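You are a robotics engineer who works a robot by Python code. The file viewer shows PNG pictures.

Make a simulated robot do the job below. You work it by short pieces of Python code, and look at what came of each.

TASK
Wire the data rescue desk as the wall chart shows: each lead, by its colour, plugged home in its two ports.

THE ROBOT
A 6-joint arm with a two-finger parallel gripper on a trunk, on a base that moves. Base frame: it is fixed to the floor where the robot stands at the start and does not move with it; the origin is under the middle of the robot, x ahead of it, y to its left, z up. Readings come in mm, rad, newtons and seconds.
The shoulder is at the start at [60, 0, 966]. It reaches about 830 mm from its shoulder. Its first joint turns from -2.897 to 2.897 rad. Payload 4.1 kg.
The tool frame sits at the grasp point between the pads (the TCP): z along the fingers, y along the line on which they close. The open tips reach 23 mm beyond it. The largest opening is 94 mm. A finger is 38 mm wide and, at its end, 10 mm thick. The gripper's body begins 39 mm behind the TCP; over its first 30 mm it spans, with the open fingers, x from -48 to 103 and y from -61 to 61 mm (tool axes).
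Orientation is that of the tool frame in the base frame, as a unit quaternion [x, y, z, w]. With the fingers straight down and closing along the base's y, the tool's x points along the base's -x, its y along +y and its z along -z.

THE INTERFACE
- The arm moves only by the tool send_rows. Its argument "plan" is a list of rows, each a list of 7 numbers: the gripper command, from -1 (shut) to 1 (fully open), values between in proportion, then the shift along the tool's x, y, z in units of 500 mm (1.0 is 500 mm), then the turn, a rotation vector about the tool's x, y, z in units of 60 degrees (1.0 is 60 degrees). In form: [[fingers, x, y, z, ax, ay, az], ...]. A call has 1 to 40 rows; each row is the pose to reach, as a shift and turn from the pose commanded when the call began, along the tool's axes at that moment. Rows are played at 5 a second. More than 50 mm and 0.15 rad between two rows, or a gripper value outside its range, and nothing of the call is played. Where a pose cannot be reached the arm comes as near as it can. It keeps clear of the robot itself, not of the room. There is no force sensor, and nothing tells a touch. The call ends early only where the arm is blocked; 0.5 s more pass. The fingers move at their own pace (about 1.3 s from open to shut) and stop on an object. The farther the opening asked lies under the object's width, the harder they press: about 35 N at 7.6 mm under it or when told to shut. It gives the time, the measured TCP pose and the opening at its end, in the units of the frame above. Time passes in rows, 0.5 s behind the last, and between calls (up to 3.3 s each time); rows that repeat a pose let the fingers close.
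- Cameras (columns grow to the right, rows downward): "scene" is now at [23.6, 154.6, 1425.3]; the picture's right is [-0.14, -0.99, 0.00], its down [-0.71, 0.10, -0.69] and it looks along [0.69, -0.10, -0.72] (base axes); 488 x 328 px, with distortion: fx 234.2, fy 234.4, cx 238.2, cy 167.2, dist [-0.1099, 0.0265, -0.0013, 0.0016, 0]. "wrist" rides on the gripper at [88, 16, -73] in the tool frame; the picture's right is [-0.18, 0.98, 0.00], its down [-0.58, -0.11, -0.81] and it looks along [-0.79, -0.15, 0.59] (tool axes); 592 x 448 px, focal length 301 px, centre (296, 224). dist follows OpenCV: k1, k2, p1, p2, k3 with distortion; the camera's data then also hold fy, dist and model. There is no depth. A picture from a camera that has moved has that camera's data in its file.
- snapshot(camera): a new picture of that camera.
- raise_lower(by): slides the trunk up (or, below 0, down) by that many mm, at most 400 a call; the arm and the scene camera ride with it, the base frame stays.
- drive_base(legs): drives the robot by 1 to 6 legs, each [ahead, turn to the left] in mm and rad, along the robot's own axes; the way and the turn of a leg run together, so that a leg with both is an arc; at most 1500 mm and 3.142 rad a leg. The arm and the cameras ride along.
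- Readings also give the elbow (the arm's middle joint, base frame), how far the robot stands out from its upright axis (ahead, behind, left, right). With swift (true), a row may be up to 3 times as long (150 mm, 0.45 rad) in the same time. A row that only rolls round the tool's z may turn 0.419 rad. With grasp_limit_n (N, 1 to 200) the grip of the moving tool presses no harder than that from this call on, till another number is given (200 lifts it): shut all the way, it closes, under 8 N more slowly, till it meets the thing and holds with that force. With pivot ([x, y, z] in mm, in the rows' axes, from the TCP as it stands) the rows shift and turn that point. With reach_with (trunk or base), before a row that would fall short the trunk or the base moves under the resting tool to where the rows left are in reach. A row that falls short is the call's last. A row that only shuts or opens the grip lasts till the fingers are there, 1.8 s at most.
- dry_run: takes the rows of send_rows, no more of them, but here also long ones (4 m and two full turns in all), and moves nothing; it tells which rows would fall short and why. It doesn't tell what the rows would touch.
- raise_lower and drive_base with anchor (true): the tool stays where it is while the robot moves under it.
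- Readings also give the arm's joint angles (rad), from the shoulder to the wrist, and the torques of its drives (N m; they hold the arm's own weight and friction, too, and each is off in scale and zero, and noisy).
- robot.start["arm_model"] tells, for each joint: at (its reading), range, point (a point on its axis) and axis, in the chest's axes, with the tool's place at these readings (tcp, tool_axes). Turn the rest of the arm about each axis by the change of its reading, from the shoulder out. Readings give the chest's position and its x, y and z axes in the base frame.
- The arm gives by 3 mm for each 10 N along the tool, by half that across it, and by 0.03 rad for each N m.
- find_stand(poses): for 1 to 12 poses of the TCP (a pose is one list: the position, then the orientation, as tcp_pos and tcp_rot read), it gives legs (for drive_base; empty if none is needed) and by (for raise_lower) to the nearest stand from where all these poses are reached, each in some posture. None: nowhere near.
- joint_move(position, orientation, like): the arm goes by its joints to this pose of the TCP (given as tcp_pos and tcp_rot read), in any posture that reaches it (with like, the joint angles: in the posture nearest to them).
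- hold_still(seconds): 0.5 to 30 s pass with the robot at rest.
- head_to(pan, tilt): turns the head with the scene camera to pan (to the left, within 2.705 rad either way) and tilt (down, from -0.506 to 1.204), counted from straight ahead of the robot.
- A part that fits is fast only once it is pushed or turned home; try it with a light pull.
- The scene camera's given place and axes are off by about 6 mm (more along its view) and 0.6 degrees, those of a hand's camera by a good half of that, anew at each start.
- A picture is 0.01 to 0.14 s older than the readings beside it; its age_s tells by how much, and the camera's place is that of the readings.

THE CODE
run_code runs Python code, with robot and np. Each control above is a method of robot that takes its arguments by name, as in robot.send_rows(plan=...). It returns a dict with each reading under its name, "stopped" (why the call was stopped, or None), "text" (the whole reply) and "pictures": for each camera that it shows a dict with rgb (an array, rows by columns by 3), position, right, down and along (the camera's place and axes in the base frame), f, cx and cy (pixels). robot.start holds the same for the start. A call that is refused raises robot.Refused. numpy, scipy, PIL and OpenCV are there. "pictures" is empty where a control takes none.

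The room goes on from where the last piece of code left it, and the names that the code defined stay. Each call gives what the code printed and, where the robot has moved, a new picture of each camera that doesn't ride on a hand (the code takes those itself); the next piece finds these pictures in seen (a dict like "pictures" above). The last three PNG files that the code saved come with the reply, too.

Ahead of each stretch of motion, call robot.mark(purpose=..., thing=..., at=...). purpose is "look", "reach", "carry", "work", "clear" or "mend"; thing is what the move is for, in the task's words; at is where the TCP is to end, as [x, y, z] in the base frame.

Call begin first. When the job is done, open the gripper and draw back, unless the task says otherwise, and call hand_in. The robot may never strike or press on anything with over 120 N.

Request:
begin()

```text
The code runs in /workdir/runs/start0.
time: 0.0
tcp_pos: [243.0, -202.5, 1039.9]
tcp_rot: [0.0, 1.0, 0.0, 0.0]
opening: 93.7
joint angles: [0.838, -0.311, 0.0, 2.157, 0.0, 1.295, -0.838]
joint torques: [0.34, -4.98, -0.4, -7.7, -0.06, 0.05, 0.02]
elbow: [19.4, 47.1, 1274.0]
trunk travel left (down, up): [-396.0, 194.0]
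robot x, y, heading: [3.2, -3.0, -0.002]
stands out: [295.0, 255.0, 276.0, 268.0]
chest position: [-1.0, -0.1, 966.0]
chest axes: [[1.0, 0.0, 0.0], [0.0, 1.0, 0.0], [0.0, 0.0, 1.0]]
head pan, tilt: [-0.14, 0.805]
at 0 s; pictures: scene
```

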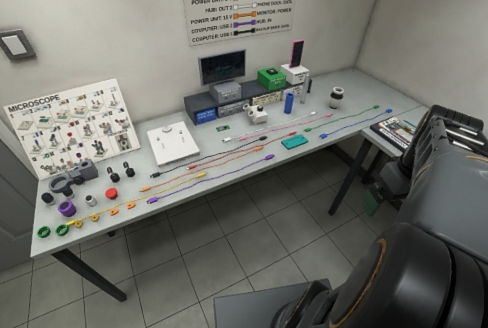

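```python
import numpy as np, cv2
from PIL import Image
s=robot.start
for k,v in s.items():
    if k not in('pictures',): print(k, v)
p=s['pictures']['scene']
print({k:v for k,v in p.items() if k!='rgb'})
Image.fromarray(p['rgb']).resize((488*3,328*3),Image.LANCZOS).save('a.png')
```

```text
stopped None
text time: 0.0
tcp_pos: [243.0, -202.5, 1039.9]
tcp_rot: [0.0, 1.0, 0.0, 0.0]
opening: 93.7
joint angles: [0.838, -0.311, 0.0, 2.157, 0.0, 1.295, -0.838]
joint torques: [0.34, -4.98, -0.4, -7.7, -0.06, 0.05, 0.02]
elbow: [19.4, 47.1, 1274.0]
trunk travel left (down, up): [-396.0, 194.0]
robot x, y, heading: [3.2, -3.0, -0.002]
stands out: [295.0, 255.0, 276.0, 268.0]
chest position: [-1.0, -0.1, 966.0]
chest axes: [[1.0, 0.0, 0.0], [0.0, 1.0, 0.0], [0.0, 0.0, 1.0]]
head pan, tilt: [-0.14, 0.805]
time 0.0
tcp_pos [243.0, -202.5, 1039.9]
tcp_rot [0.0, 1.0, 0.0, 0.0]
opening 93.7
joint angles [0.838, -0.311, 0.0, 2.157, 0.0, 1.295, -0.838]
joint torques [0.34, -4.98, -0.4, -7.7, -0.06, 0.05, 0.02]
elbow [19.4, 47.1, 1274.0]
trunk travel left (down, up) [-396.0, 194.0]
robot x, y, heading [3.2, -3.0, -0.002]
stands out [295.0, 255.0, 276.0, 268.0]
chest position [-1.0, -0.1, 966.0]
chest axes [[1.0, 0.0, 0.0], [0.0, 1.0, 0.0], [0.0, 0.0, 1.0]]
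head pan, tilt [-0.14, 0.805]
arm_model {'at': [0.83706, -0.31137, 0.0, 2.15775, 0.0, 1.29538, -0.83706], 'range': [[-2.86234, 2.86234], [-1.46608, 2.05949], [0.0, 0.0], [0.03491, 2.56563], [-2.86234, 2.86234], [-2.00713, 2.00713], [-3.00197, 3.00197]], 'point': [[60.0, 0.0, -160.8], [60.0, 0.0, 0.1], [40.8, 21.3, 89.2], [19.1, 45.4, 308.3], [95.1, -39.0, 313.9], [242.7, -202.7, 251.5], [242.7, -202.7, 181.5]], 'axis': [[0.0, 0.0, -1.0], [0.7427, 0.6696, 0.0], [0.0, 0.0, 0.0], [0.7427, 0.6696, 0.0], [0.6443, -0.7147, -0.2721], [0.7427, 0.6696, 0.0], [-0.0002, 0.0001, -1.0]], 'slides': [False, False, False, False, False, False, False], 'tcp': [242.7, -202.7, 74.5], 'tool_axes': [[-1.0, 0.0, 0.0002], [0.0, 1.0, 0.0001], [-0.0002, 0.0001, -1.0]]}
{'position': array([  23.6,  154.6, 1425.3]), 'right': array([-0.14  , -0.9901,  0.    ]), 'down': array([-0.7138,  0.1009, -0.6931]), 'along': array([ 0.6862, -0.0971, -0.7209]), 'f': 234.2, 'cx': 238.2, 'cy': 167.2, 'fy': 234.4, 'dist': array([-0.1099,  0.0265, -0.0013,  0.0016,  0.    ]), 'model': 'radial', 'age_s': 0.04}
at 0 s; pictures: a.png
```

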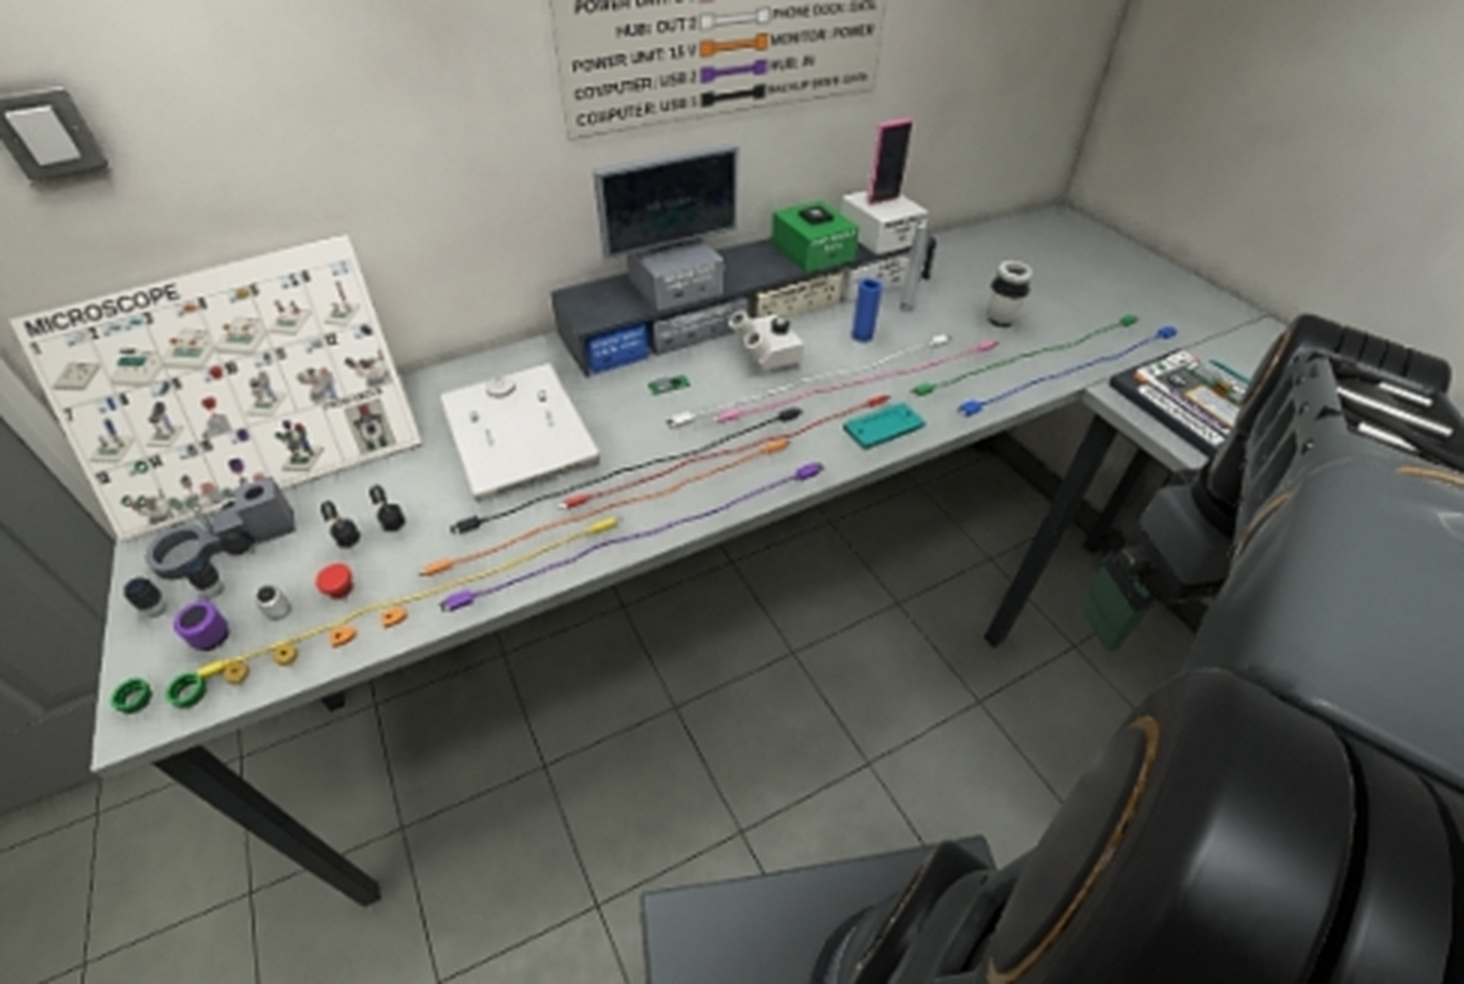

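```python
import pickle,os
LOG=[]
def keep(p,name=None):
    LOG.append(p); return len(LOG)-1
def show(p,name='a.png',z=3,box=None):
    im=Image.fromarray(p['rgb'] if isinstance(p,dict) else p)
    if box: im=im.crop(box)
    im.resize((int(im.width*z),int(im.height*z)),Image.LANCZOS).save(name)
S0=robot.start['pictures']['scene']
robot.mark(purpose='look',thing='wall chart',at=[243,-202.5,1040])
r=robot.head_to(pan=-0.14,tilt=0.35)
print(r['text'])
S1=robot.snapshot(camera='scene')['pictures']['scene']
show(S1,'a.png',3)
w=robot.snapshot(camera='wrist')['pictures']['wrist']
print({k:v for k,v in w.items() if k!='rgb'})
show(w,'b.png',2)
```

```text
time: 1.3
tcp_pos: [243.0, -202.5, 1039.8]
tcp_rot: [0.0, 1.0, 0.0, 0.0]
opening: 93.7
joint angles: [0.838, -0.311, 0.0, 2.157, 0.0, 1.295, -0.838]
joint torques: [0.32, -5.0, -0.4, -7.72, -0.04, 0.04, 0.04]
elbow: [19.4, 47.1, 1274.0]
trunk travel left (down, up): [-396.0, 194.0]
robot x, y, heading: [3.2, -3.0, -0.002]
stands out: [295.0, 255.0, 275.0, 268.0]
chest position: [-1.0, -0.1, 966.0]
chest axes: [[1.0, 0.0, 0.0], [0.0, 1.0, 0.0], [0.0, 0.0, 1.0]]
head pan, tilt: [-0.14, 0.349]
{'position': array([ 156.2, -185.9, 1113.9]), 'right': array([ 1.837e-01,  9.830e-01, -8.000e-04]), 'down': array([ 0.5808, -0.1079,  0.8069]), 'along': array([ 0.7931, -0.1487, -0.5907]), 'f': 301.3, 'cx': 296.0, 'cy': 224.0, 'age_s': 0.033}
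at 1 s; pictures: scene, a.png, b.png
```

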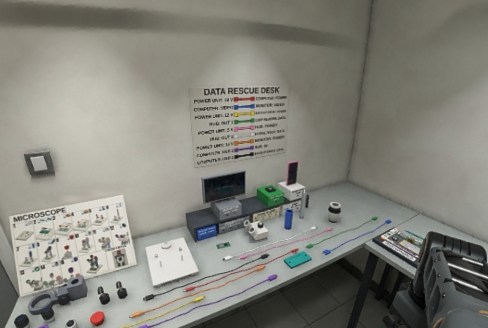

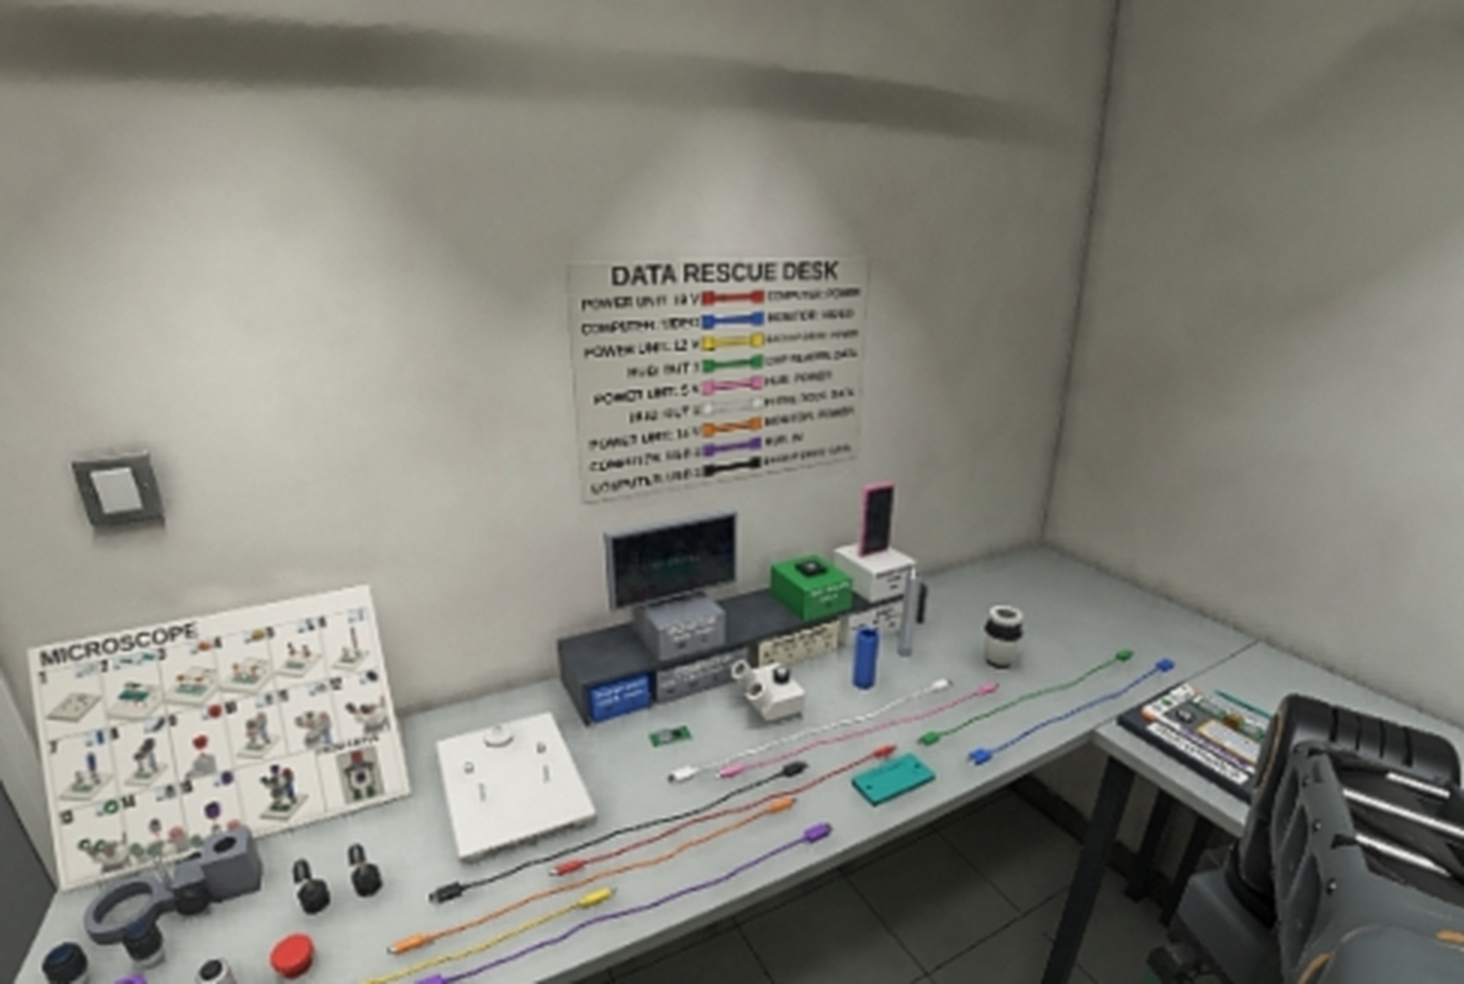

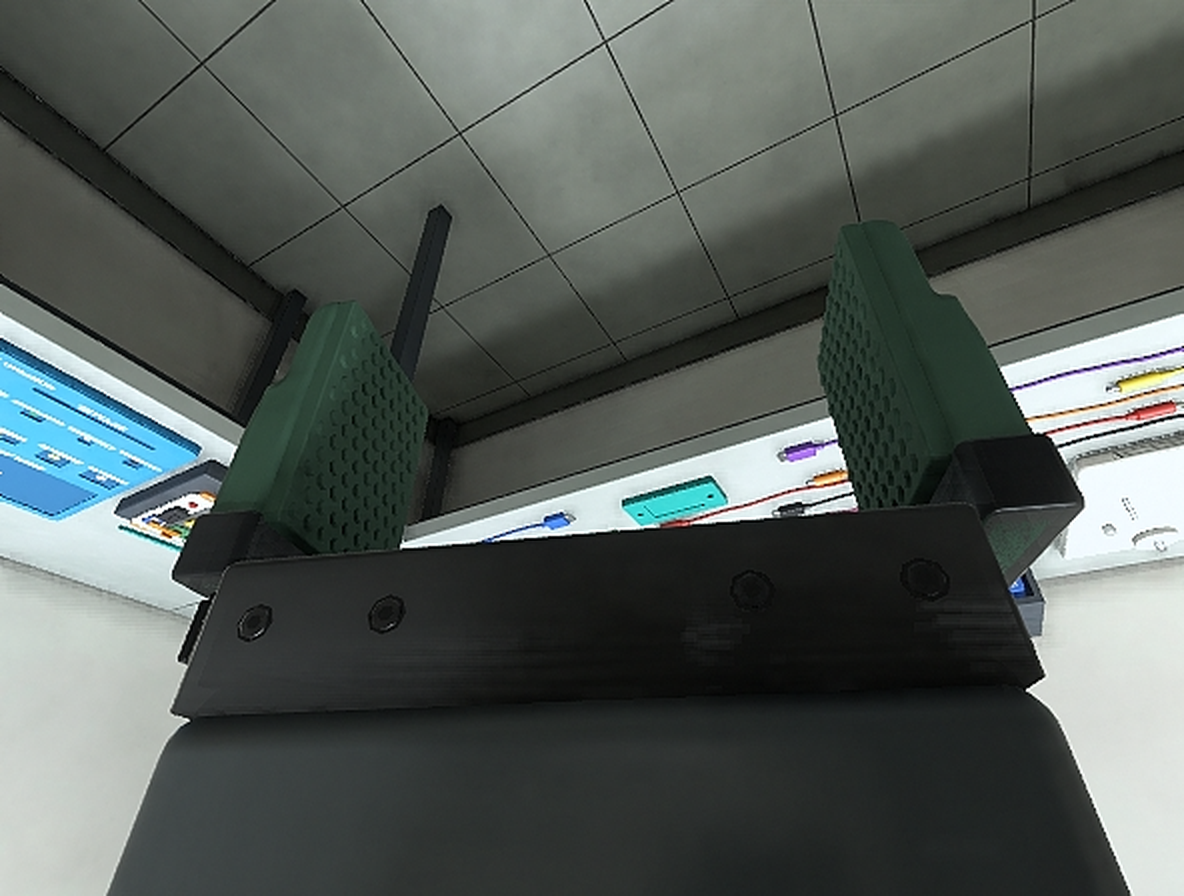

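```python
from scipy.spatial.transform import Rotation as Rot
W0=w
def Kof(p):
    return np.array([[p['f'],0,p['cx']],[0,p.get('fy',p['f']),p['cy']],[0,0,1.]])
def Rof(p):
    R=np.array([p['right'],p['down'],p['along']],float).T
    u,_,vt=np.linalg.svd(R); return u@vt
def ray(p,u,v):
    if 'dist' in p and p['dist'] is not None:
        x=cv2.undistortPointsIter(np.array([[[u,v]]],float),Kof(p),np.array(p['dist'],float),None,None,(3,50,1e-9))[0,0]
    else: x=[(u-p['cx'])/p['f'],(v-p['cy'])/p['f']]
    d=Rof(p)@np.array([x[0],x[1],1.]); return np.array(p['position'],float),d/np.linalg.norm(d)
def proj(p,X):
    X=np.atleast_2d(np.array(X,float)); c=(X-p['position'])@Rof(p)
    d=np.array(p['dist'],float) if 'dist' in p and p['dist'] is not None else np.zeros(5)
    return cv2.projectPoints(c,np.zeros(3),np.zeros(3),Kof(p),d)[0][:,0]
def onz(p,u,v,z):
    o,d=ray(p,u,v); return o+d*(z-o[2])/d[2]
def tri(*obs):
    A=np.zeros((3,3));b=np.zeros(3);rs=[]
    for p,u,v in obs:
        o,d=ray(p,u,v);M=np.eye(3)-np.outer(d,d);A+=M;b+=M@o;rs.append((o,M))
    X=np.linalg.solve(A,b); return X,[round(float(np.linalg.norm(M@(X-o))),2) for o,M in rs]
np.set_printoptions(precision=1,suppress=True)
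print(tri((S0,809/3,471/3),(W0,802/2,451/2)))
print(tri((S0,970/3,408/3),(W0,556/2,521/2)))
print(tri((S0,603/3,525/3),(W0,1140/2,382/2)))
print(tri((S0,577/3,501/3),(W0,1153/2,411/2)))
print(tri((S0,790/3,414/3),(W0,792/2,510/2)))
print(onz(S0,992/3,643/3,0),onz(W0,440/2,207/2,0))
show(S1,'a.png',8,(180,80,300,175))
```

```text
(array([692.5, -68.8, 755.3]), [6.68, 6.68])
(array([ 817.3, -359.8,  737.5]), [6.22, 6.22])
(array([633.1, 213.1, 757.2]), [4.11, 4.11])
(array([679.9, 246.2, 757.4]), [4.49, 4.49])
(array([818.8, -69.2, 753.2]), [7.43, 7.43])
[ 821.1 -629.8    0. ] [ 783.7 -617.1    0. ]
at 1 s; pictures: a.png
```

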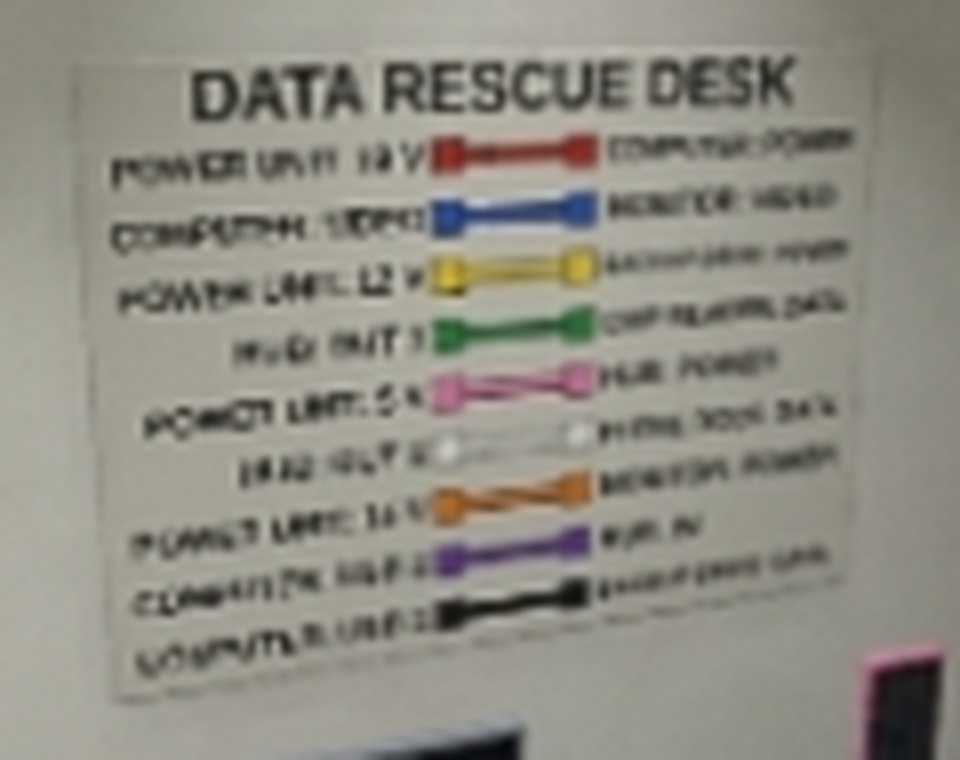

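```python
zt=745
pts={'tbl FL':(92,770),'tbl front mid':(640,570),'tbl inner corner':(1085,391),'tbl back R':(1065,203),'tbl back L':(405,368),'side tbl edge':(1190,465),
'rack FL':(586,376),'rack FR':(915,288),'rack BL':(556,330),'mic head':(785,365),'blue tube':(863,337),'rod':(907,309),'lens':(1001,322),'chip':(668,385),'teal':(884,428),
'white base FL':(477,500),'white base FR':(599,463),'white base BR':(553,372),
'white L':(682,419),'white R':(938,340),'pink L':(729,415),'pink R':(987,345),'black L':(465,524),'black R':(790,414),'red L':(577,501),'red R':(877,400),
'orange L':(438,568),'orange R':(775,446),'yellow L':(213,668),'yellow R':(603,525),'purple L':(457,601),'purple R':(809,471),'green L':(924,389),'green R':(1128,320),'blue L':(970,408),'blue R':(1166,332)}
for k,(u,v) in pts.items(): print(k,onz(S0,u/3,v/3,zt))
def ortho(p,z,x0,x1,y0,y1,s=1.0,interp=cv2.INTER_CUBIC):
    xs=np.arange(x1,x0,-1/s); ys=np.arange(y1,y0,-1/s)
    X,Y=np.meshgrid(xs,ys,indexing='ij')
    P=np.stack([X,Y,np.full_like(X,z)],-1).reshape(-1,3)
    uv=proj(p,P).reshape(X.shape+(2,)).astype(np.float32)
    return cv2.remap(p['rgb'],uv[...,0],uv[...,1],interp)
Image.fromarray(ortho(S0,745,300,1400,-1100,900,0.75)).save('a.png')
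```

```text
tbl FL [373.2 769.8 745. ]
tbl front mid [568.4 170.3 745. ]
tbl inner corner [ 834.5 -573.2  745. ]
tbl back R [1551.5 -925.   745. ]
tbl back L [1055.4  539.7  745. ]
side tbl edge [ 646.1 -645.8  745. ]
rack FL [982.5 231.6 745. ]
rack FR [1186.  -402.8  745. ]
rack BL [1130.4  283.9  745. ]
mic head [966.  -96.7 745. ]
blue tube [1030.9 -250.6  745. ]
rod [1112.4 -360.5  745. ]
lens [1049.5 -521.   745. ]
chip [938.3 100.8 745. ]
teal [ 787.3 -210.7  745. ]
white base FL [719.4 383.8 745. ]
white base FR [769.6 215.3 745. ]
white base BR [1002.2  285.9  745. ]
white L [850.   87.7 745. ]
white R [1005.7 -380.6  745. ]
pink L [849.4  15.6 745. ]
pink R [ 980.6 -462.5  745. ]
black L [676.6 395.8 745. ]
black R [838.9 -77.2 745. ]
red L [698.3 246.9 745. ]
red R [ 854.6 -220.7  745. ]
orange L [605.3 422.7 745. ]
orange R [769.9 -39.7 745. ]
yellow L [488.1 673.7 745. ]
yellow R [649.6 213.3 745. ]
purple L [550.4 393.  745. ]
purple R [711.6 -76.6 745. ]
green L [ 872.4 -305.4  745. ]
green R [1031.7 -775.8  745. ]
blue L [ 816.1 -361.3  745. ]
blue R [ 985.7 -828.7  745. ]
at 1 s; pictures: a.png
```

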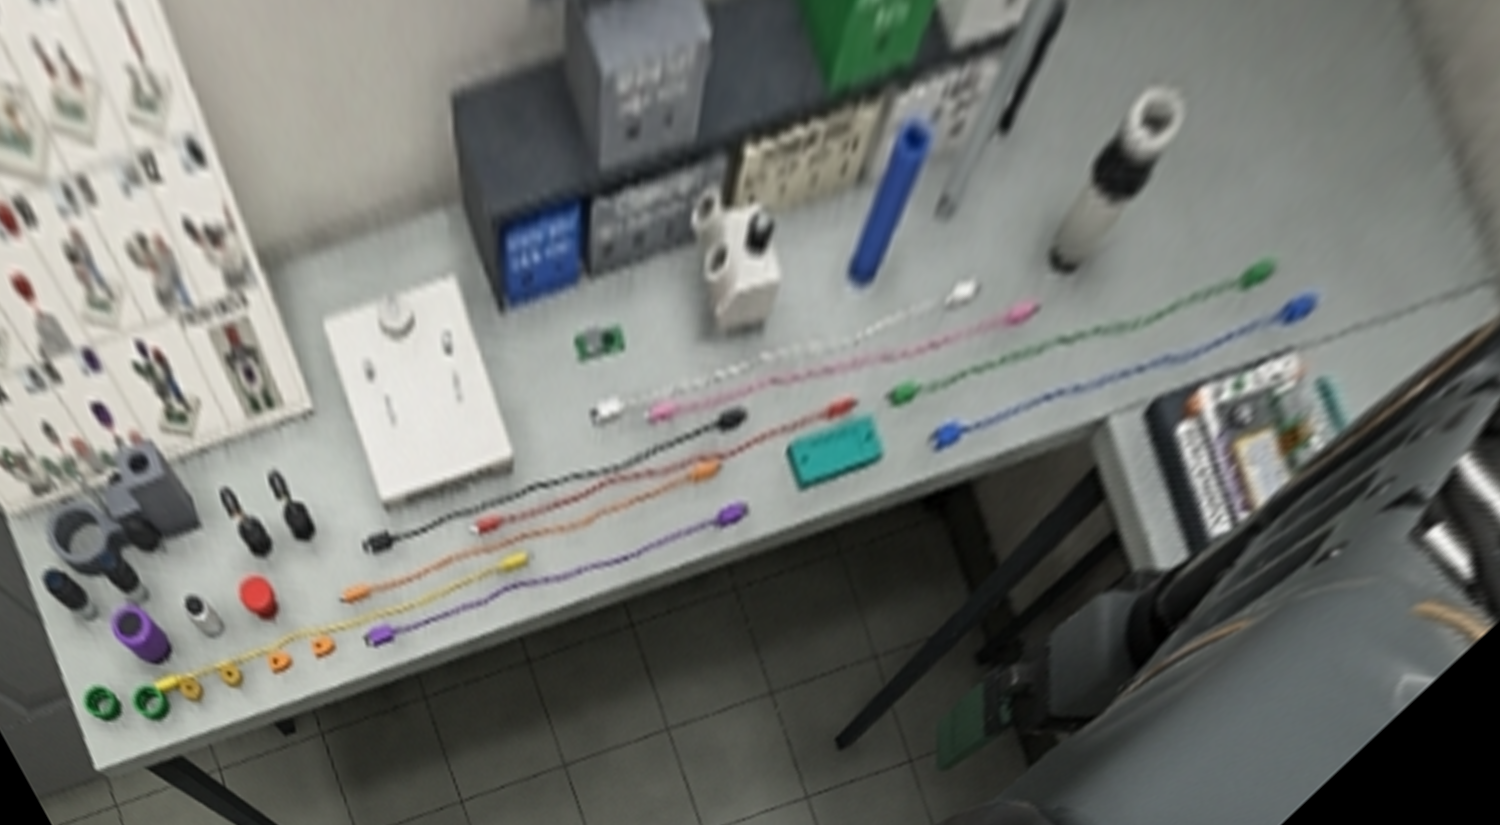

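```python
robot.mark(purpose='look',thing='floor before the desk',at=[243,-202.5,1040])
r=robot.head_to(pan=-0.14,tilt=1.2)
S2=robot.snapshot(camera='scene')['pictures']['scene']
show(S2,'a.png',3)
print({k:v for k,v in S2.items() if k!='rgb'})
for z in (250,300,400,600,700,780,805):
    print(z,onz(S0,640/3,893/3,z),onz(S0,985/3,838/3,z))
```

```text
{'position': array([  -2.5,  158.3, 1396.9]), 'right': array([-0.1, -1. ,  0. ]), 'down': array([-0.9,  0.1, -0.4]), 'along': array([ 0.4, -0.1, -0.9]), 'f': 234.2, 'cx': 238.2, 'cy': 167.2, 'fy': 234.4, 'dist': array([-0.1,  0. , -0. ,  0. ,  0. ]), 'model': 'radial', 'age_s': 0.03}
250 [326.4 229.  250. ] [ 325.3 -333.7  250. ]
300 [313.5 225.8 300. ] [ 312.5 -312.9  300. ]
400 [287.7 219.5 400. ] [ 286.8 -271.3  400. ]
600 [236.2 206.8 600. ] [ 235.5 -188.3  600. ]
700 [210.4 200.5 700. ] [ 209.8 -146.7  700. ]
780 [189.8 195.5 780. ] [ 189.2 -113.5  780. ]
805 [183.4 193.9 805. ] [ 182.8 -103.1  805. ]
at 3 s; pictures: scene, a.png
```

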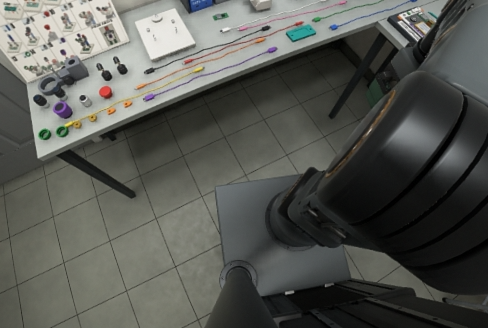

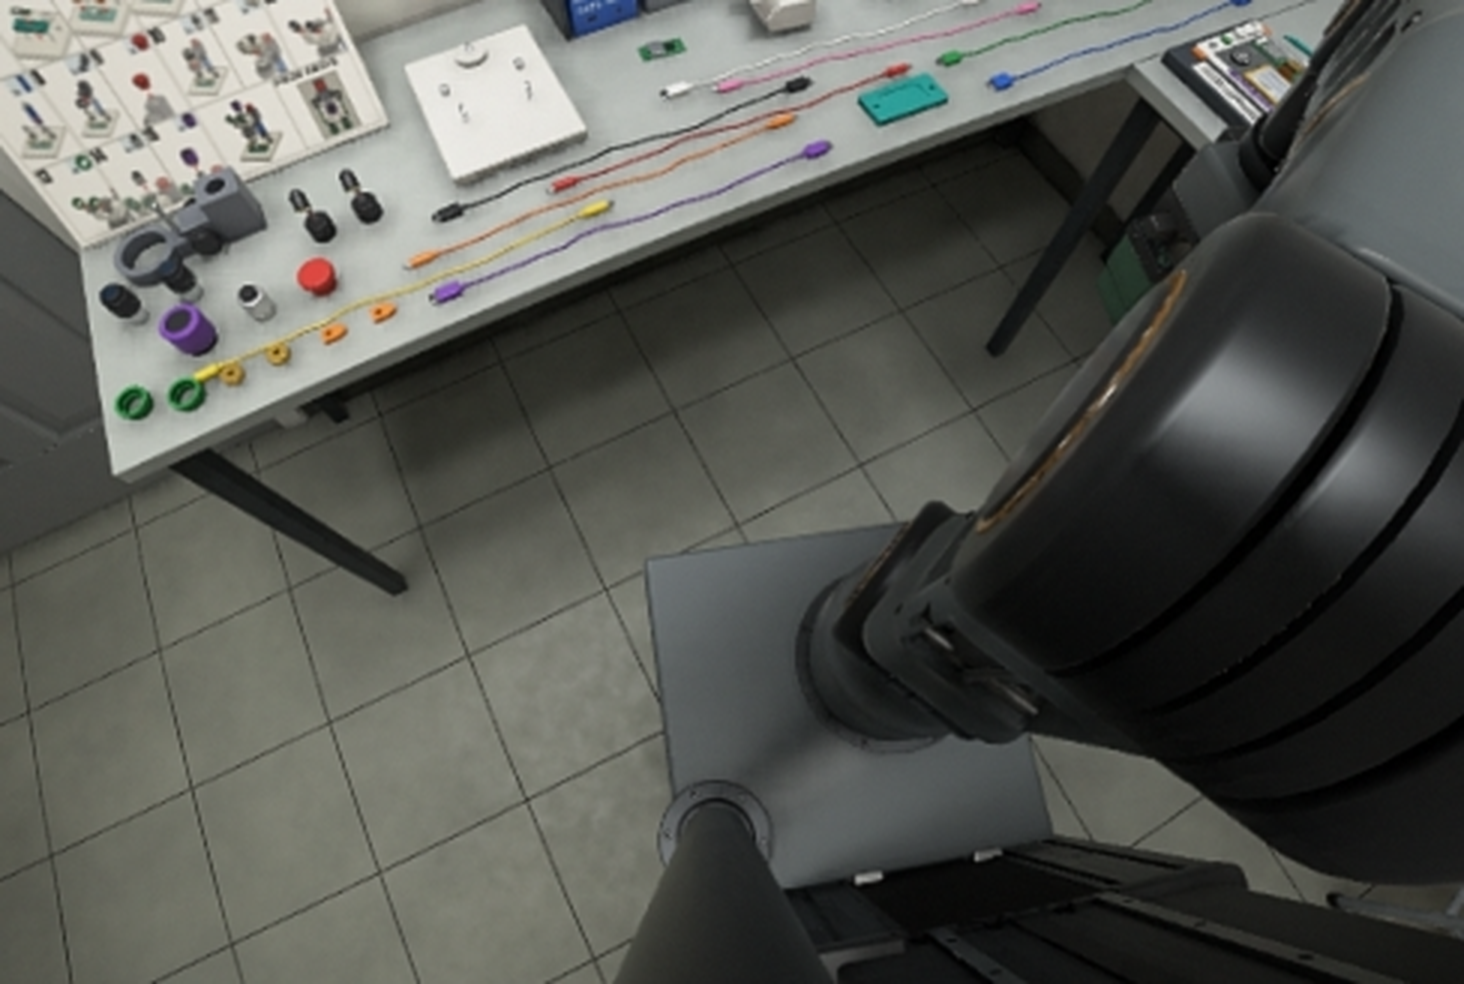

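```python
np.set_printoptions(precision=2,suppress=True)
e0=onz(S2,113/3,473/3,745);e1=onz(S2,1128/3,68/3,745)
print(e0,e1,np.arctan2(e1[0]-e0[0],e0[1]-e1[1]))
from scipy.optimize import least_squares
def fwd(legs,s=(3.2,-3,-0.002)):
    x,y,h=s
    for d,t in legs:
        c=d*np.sinc(t/2/np.pi); x+=c*np.cos(h+t/2); y+=c*np.sin(h+t/2); h+=t
    return np.array([x,y,h])
TH=0.33
tgt=np.array([365*np.cos(TH)+430*np.sin(TH),365*np.sin(TH)-430*np.cos(TH)])
f=lambda q:[[90,q[0]],[q[1],0],[130,TH+0.002-q[0]]]
sol=least_squares(lambda q:fwd(f(q))[:2]-tgt,[-0.6,300]); legs=[[float(a),float(b)] for a,b in f(sol.x)]
print(legs,fwd(legs))
robot.mark(purpose='reach',thing='data rescue desk',at=[780,-400,1040])
r=robot.drive_base(legs=legs)
print(r['text'])
r=robot.head_to(pan=-0.2,tilt=0.75)
S3=robot.snapshot(camera='scene')['pictures']['scene']
show(S3,'a.png',3)
```

```text
[374.51 773.76 745.  ] [ 829.29 -560.4   745.  ] 0.32852689272185454
[[90.0, -0.6971734578121931], [361.12268053798743, 0.0], [130.0, 1.0291734578121932]] [ 484.64 -288.52    0.33]
time: 9.6
tcp_pos: [773.0, -394.6, 1040.1]
tcp_rot: [-0.167, 0.986, 0.0, -0.001]
opening: 93.7
joint angles: [0.836, -0.312, 0.0, 2.159, 0.0, 1.295, -0.836]
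joint torques: [0.51, -5.33, -0.44, -7.53, 0.02, 0.0, -0.01]
elbow: [480.5, -232.8, 1274.5]
trunk travel left (down, up): [-396.0, 194.0]
robot x, y, heading: [478.6, -280.9, 0.338]
stands out: [295.0, 255.0, 277.0, 268.0]
chest position: [477.9, -282.6, 965.9]
chest axes: [[0.9437, 0.3307, 0.0002], [-0.3307, 0.9437, 0.0], [-0.0002, 0.0, 1.0]]
head pan, tilt: [-0.14, 1.199]
at 11 s; pictures: scene, a.png
```

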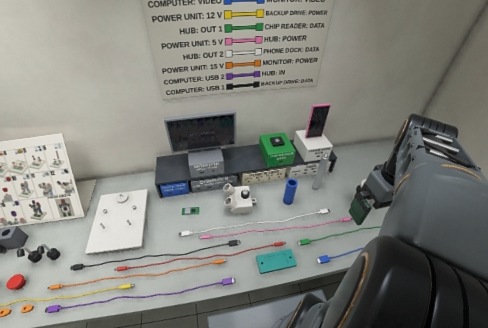

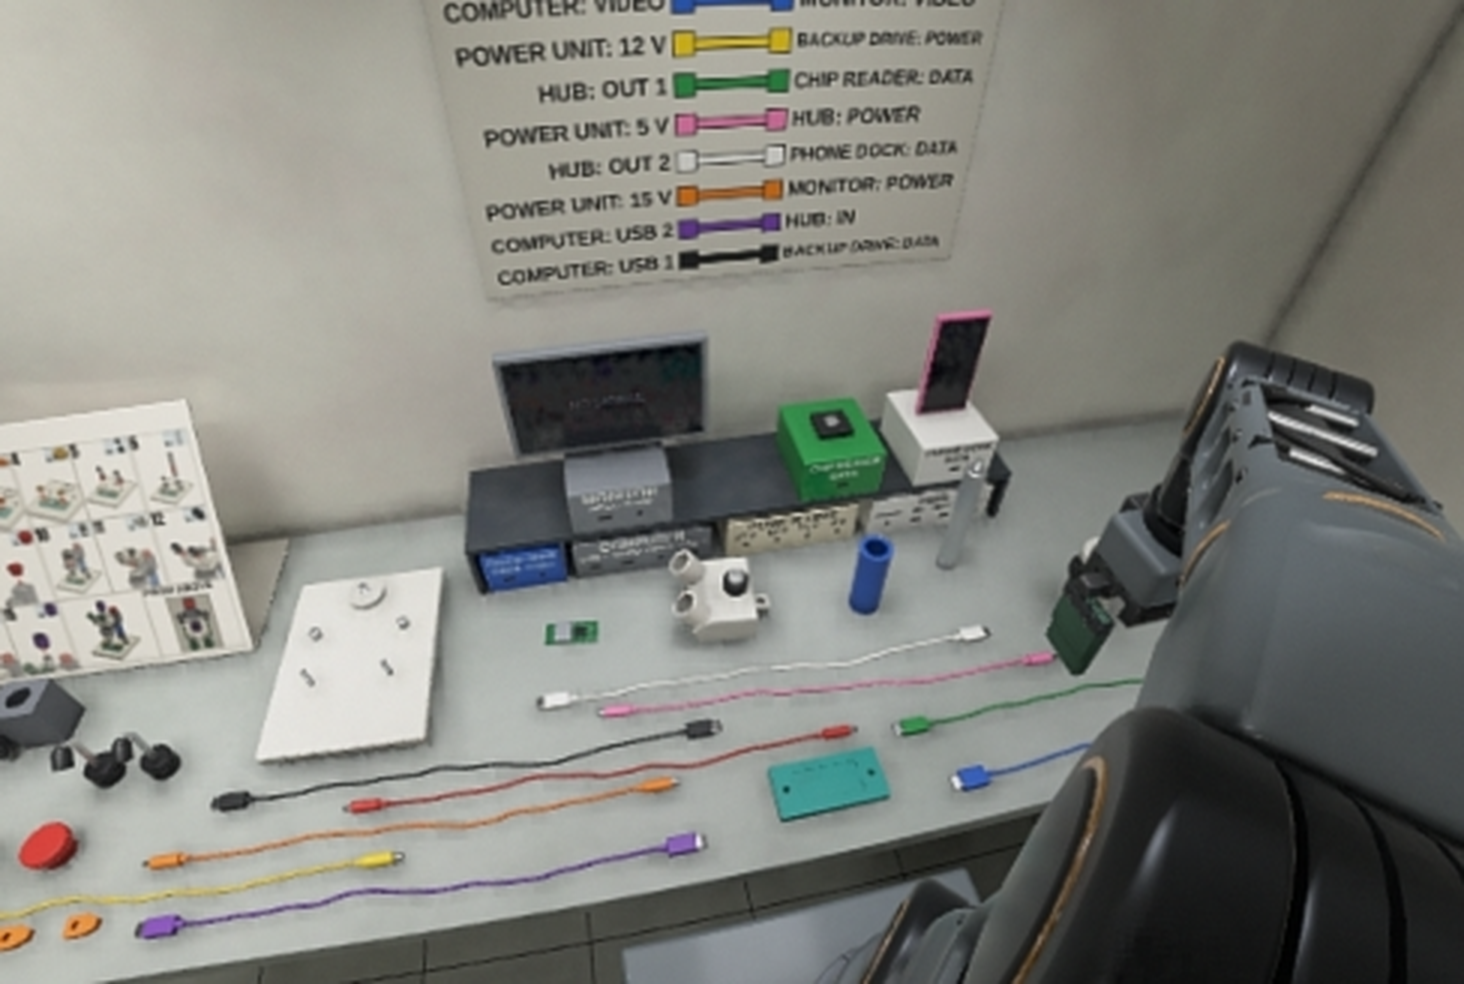

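```python
RD=Rot.from_euler('z',TH).as_matrix()   # desk->base
def toD(p):
    q=dict(p)
    for k in('position','right','down','along'): q[k]=RD.T@np.array(p[k],float)
    return q
D0,D1,D2,D3=[toD(p) for p in (S0,S1,S2,S3)]
def grid(p,box,z,name):
    from PIL import ImageDraw
    im=Image.fromarray(p['rgb']).crop(box); im=im.resize((int(im.width*z),int(im.height*z)),Image.BICUBIC)
    d=ImageDraw.Draw(im)
    st=10 if z>=5 else 20
    for u in range((box[0]//st+1)*st,box[2],st):
        x=(u+.5-box[0])*z; d.line([x,0,x,8],fill=(255,255,0)); d.text((x+2,8),str(u),fill=(255,255,0))
    for v in range((box[1]//st+1)*st,box[3],st):
        y=(v+.5-box[1])*z; d.line([0,y,8,y],fill=(255,255,0)); d.text((10,y-4),str(v),fill=(255,255,0))
    im.save(name)
grid(D3,(150,100,350,230),7,'a.png')
grid(D0,(175,35,355,140),8,'b.png')
grid(D3,(330,110,440,240),7,'c.png')
```

```text
at 11 s; pictures: a.png, b.png, c.png
```

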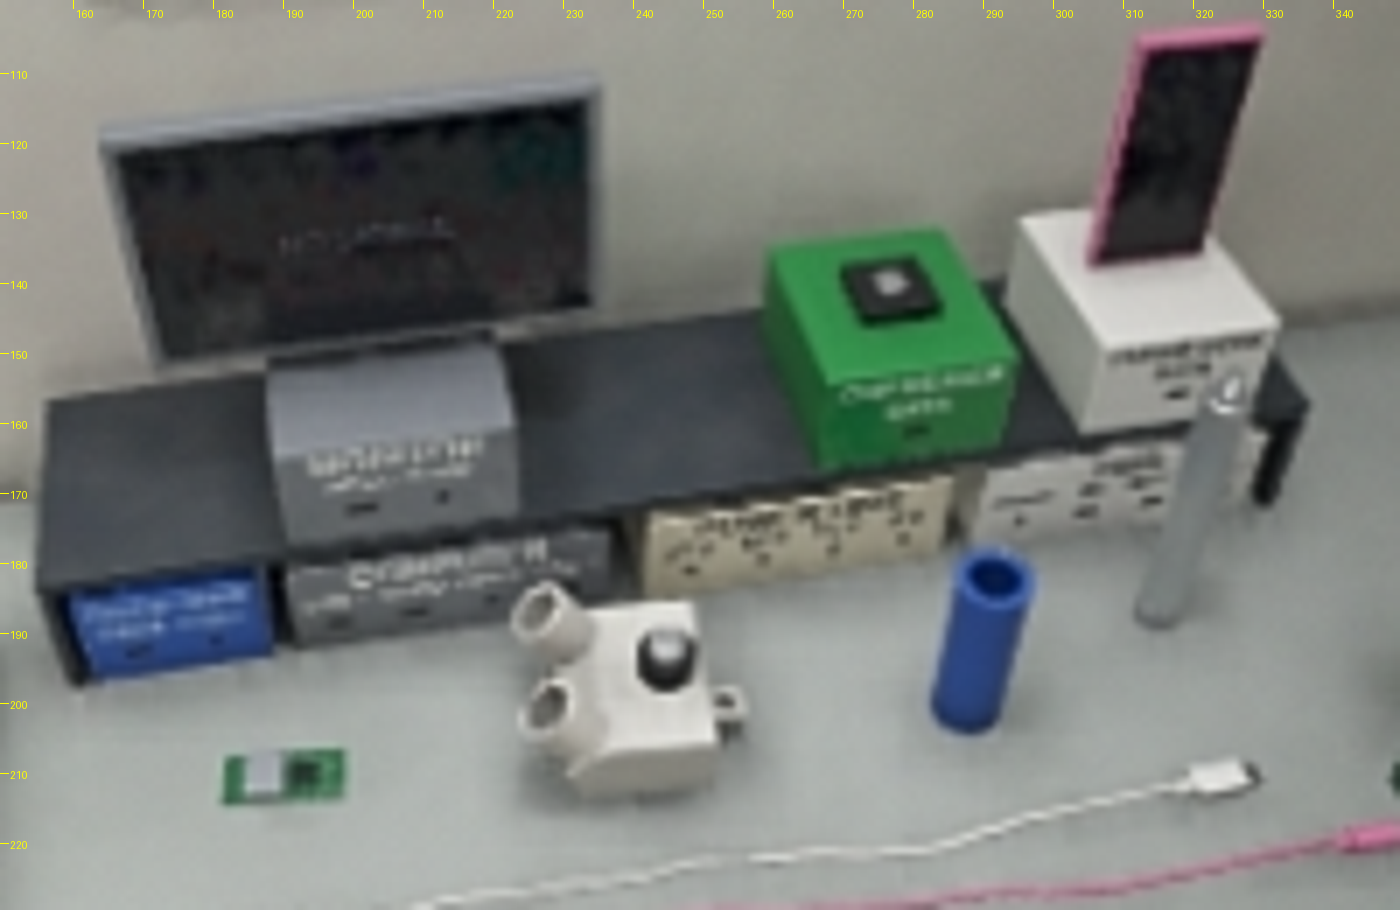

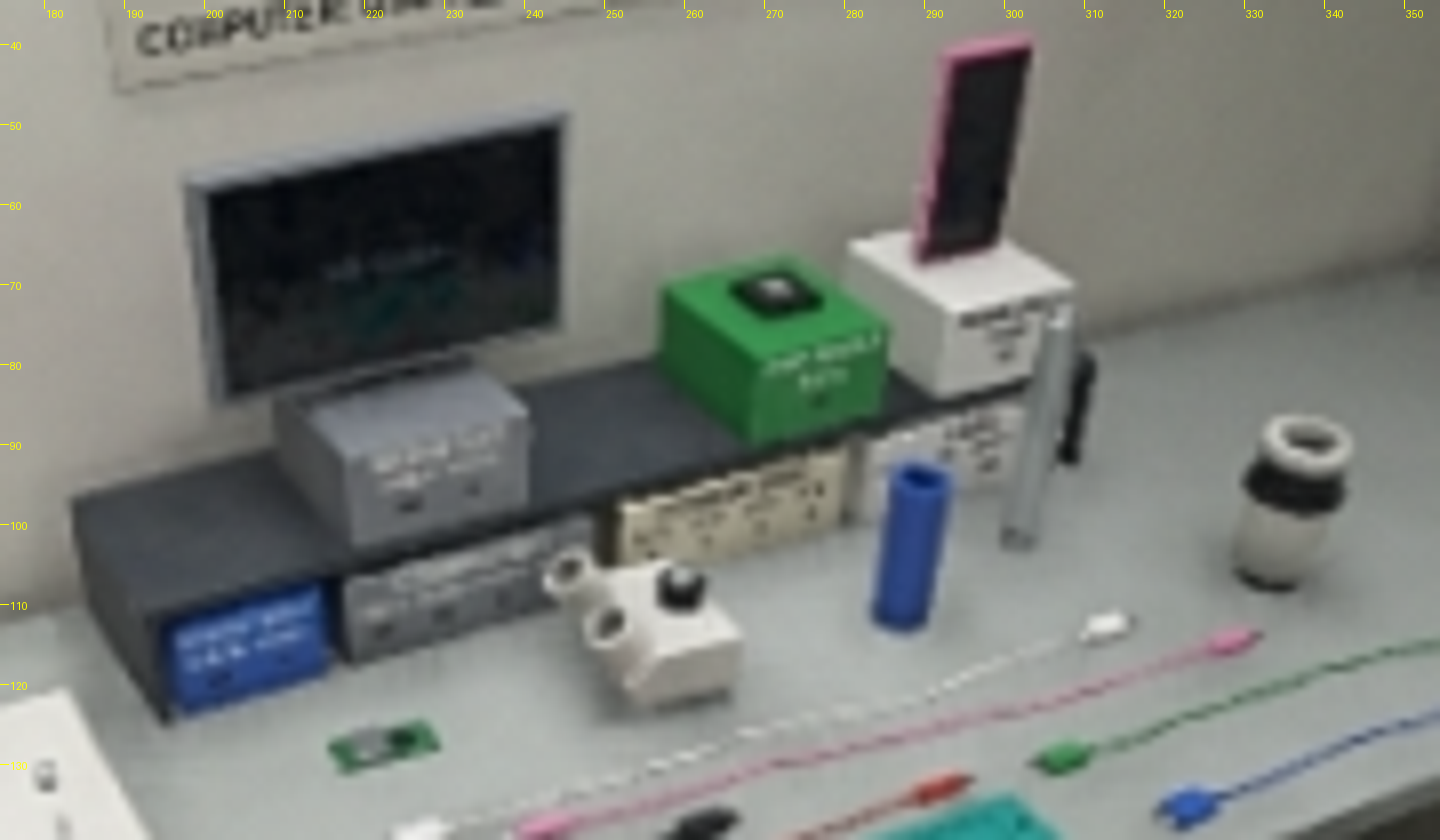

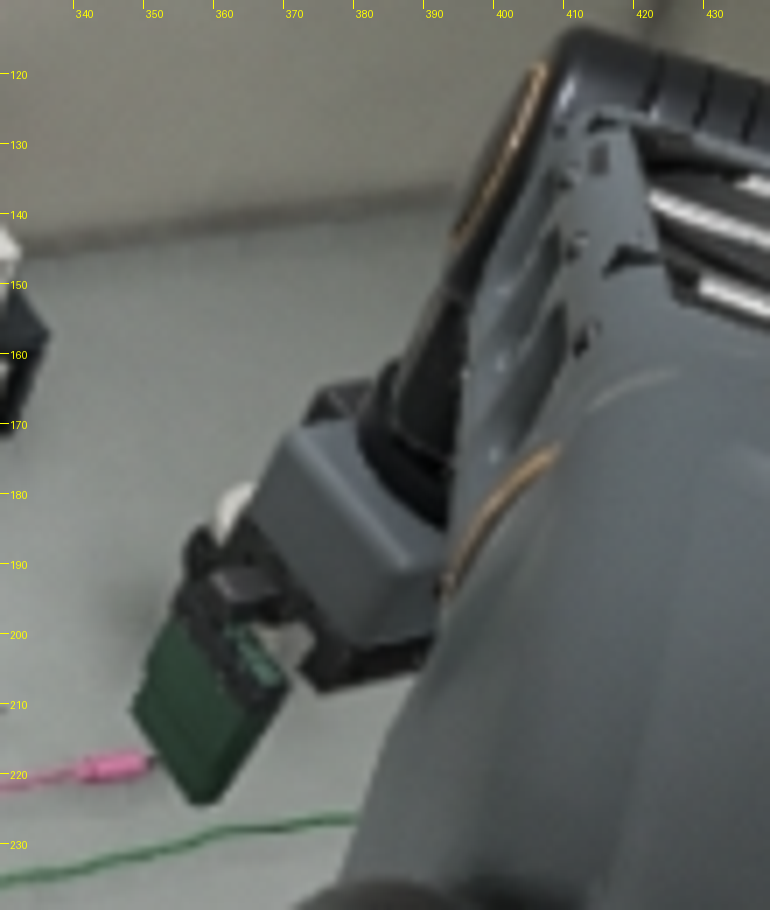

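```python
def px3(x,y): return (D3,150+x/7-.5,100+y/7-.5)
def px0(x,y): return (D0,175+x/8-.5,35+y/8-.5)
np.set_printoptions(precision=1,suppress=True)
P={'rack FL bot':((78,686),(168,724)),'rack FL top':((38,588),(160,618)),'rack BL top':((47,402),(73,500)),'rack FR bot':((1268,505),(1070,465)),'rack FR top':((1308,402),(1094,362)),
'mon base FL top':((277,452),(345,440)),'mon base FR top':((515,428),(528,407)),'mon base FL bot':((287,548),(352,548)),'mon TL':((100,140),(188,183)),'mon TR':((600,88),(568,115)),
'chip FL top':((822,383),(757,362)),'chip FR top':((1018,357),(890,330)),'dock FL top':((1100,342),(948,312)),'dock FR top':((1280,320),(1076,285)),
'tube top':((995,576),(921,477)),'tube bot':((966,712),(900,615)),'rod top':((1228,392),(1058,317)),'rod bot':((1157,612),(1018,538)),'eye1':((540,608),(570,572)),'eye2':((548,708),(610,625)),'knob':((666,648),(681,578)),'head FR top':((716,742),(742,640)),
'chip':((285,776),(385,747)),'whiteR':((1218,778),(1104,628)),
'bk data':((138,652),(220,678)),'bk pow':((217,640),(287,655)),'mon vid':((361,508),(410,503)),'mon pow':((443,497),(474,489)),'chip data':((916,432),(821,400)),'dock data':((1176,393),(1006,355)),
'c1':((338,620),(382,630)),'c2':((416,611),(445,610)),'c3':((492,599),(503,590)),'p1':((690,570),(651,550)),'p2':((763,560),(707,545)),'p3':((834,550),(760,528)),'p4':((904,540),(812,512))}
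for k,(a,b) in P.items(): print(k,*tri(px3(*a),px0(*b)))
```

```text
rack FL bot [983.1 -96.  760.2] [1.8, 1.8]
rack FL top [975.2 -96.8 841.4] [1.22, 1.22]
rack BL top [1120.7  -92.2  843.5] [0.87, 0.87]
rack FR bot [ 982.1 -779.3  767. ] [2.49, 2.49]
rack FR top [ 984.4 -782.7  844.3] [2.34, 2.34]
mon base FL top [ 980.3 -222.7  912.7] [5.08, 5.08]
mon base FR top [ 978.5 -337.1  908.2] [3.86, 3.86]
mon base FL bot [ 977.2 -219.8  848.2] [2.41, 2.41]
mon TL [1048.2 -166.5 1047.5] [2.13, 2.13]
mon TR [1044.8 -393.9 1047.8] [1.75, 1.75]
chip FL top [ 981.6 -494.5  904.6] [0.12, 0.12]
chip FR top [ 988. -601.  901.] [1.44, 1.44]
dock FL top [ 986.3 -645.   905.5] [1.43, 1.43]
dock FR top [ 981.9 -746.5  907.9] [0.67, 0.67]
tube top [ 877.5 -552.5  862.4] [2.06, 2.06]
tube bot [ 870.9 -549.2  768.8] [2.88, 2.88]
rod top [ 919.2 -678.6  923. ] [2.75, 2.75]
rod bot [ 913.  -675.8  770.5] [1.77, 1.77]
eye1 [ 934.3 -341.1  822.9] [0.9, 0.9]
eye2 [ 871.1 -334.1  823.5] [1.79, 1.79]
knob [ 896.6 -396.7  823.6] [1.63, 1.63]
head FR top [ 850.2 -411.9  803.4] [0.89, 0.89]
chip [ 903.7 -202.9  759.5] [1.43, 1.43]
whiteR [ 804.2 -660.6  767.5] [1.75, 1.75]
bk data [ 982.7 -132.1  781.5] [2.39, 2.39]
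bk pow [ 978.8 -174.3  786.8] [2.62, 2.62]
mon vid [ 980.  -259.1  866. ] [2.37, 2.37]
mon pow [ 979.9 -300.4  865.2] [1.71, 1.71]
chip data [ 977.2 -545.6  868.9] [2.12, 2.12]
dock data [ 976.9 -692.4  870.8] [1.21, 1.21]
c1 [ 983.5 -238.3  783.1] [1.92, 1.92]
c2 [ 978.4 -279.4  787.7] [2.55, 2.55]
c3 [ 977.3 -319.6  790.7] [3.24, 3.24]
p1 [ 979.3 -427.5  789.1] [3.39, 3.39]
p2 [ 985.  -471.9  779.6] [1.14, 1.14]
p3 [ 981.4 -510.8  783.8] [1.6, 1.6]
p4 [ 977.9 -549.5  787.7] [1.86, 1.86]
at 11 s; pictures: none, as the robot has not moved
```

```python
r=robot.snapshot(camera='wrist'); W1=toD(r['pictures']['wrist'])
show(W1,'a.png',2)
Rt=Rot.from_quat([0,1,0,0]).as_matrix(); Pt=np.array([243.0,-202.5,1039.8])
WT=dict(W0); WT['position']=Rt.T@(W0['position']-Pt)
for k in('right','down','along'): WT[k]=Rt.T@W0[k]
print(WT['position'],Rof(WT).T*100)
def ony(p,u,v,y):
    o,d=ray(p,u,v); return o+d*(y-o[1])/d[1]
for (u,v) in [(356,303),(427,410),(405,540),(283,520),(330,303)]: print('L',ony(WT,u/2,v/2,-46.85))
for (u,v) in [(840,228),(818,360),(862,505),(922,505)]: print('R',ony(WT,u/2,v/2,46.85))
Image.fromarray(ortho(D3,760,560,1300,-1100,400,1.0)).save('b.png')
Image.fromarray(ortho(D0,760,300,1300,-1400,100,1.0)).save('c.png')
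```

```text
[ 86.8  16.6 -74.1] [[-18.4  98.3   0.1]
 [-58.1 -10.8 -80.7]
 [-79.3 -14.9  59.1]]
L [ 14.1 -46.9  23.9]
L [-22.2 -46.9  24.9]
L [-24.5 -46.9 -11. ]
L [ 13.6 -46.9 -27. ]
L [ 20.7 -46.9  16.4]
R [19.5 46.9 16.6]
R [-12.9  46.9  16.9]
R [-13.2  46.9 -18.8]
R [ 11.2  46.9 -33.1]
at 11 s; pictures: a.png, b.png, c.png
```

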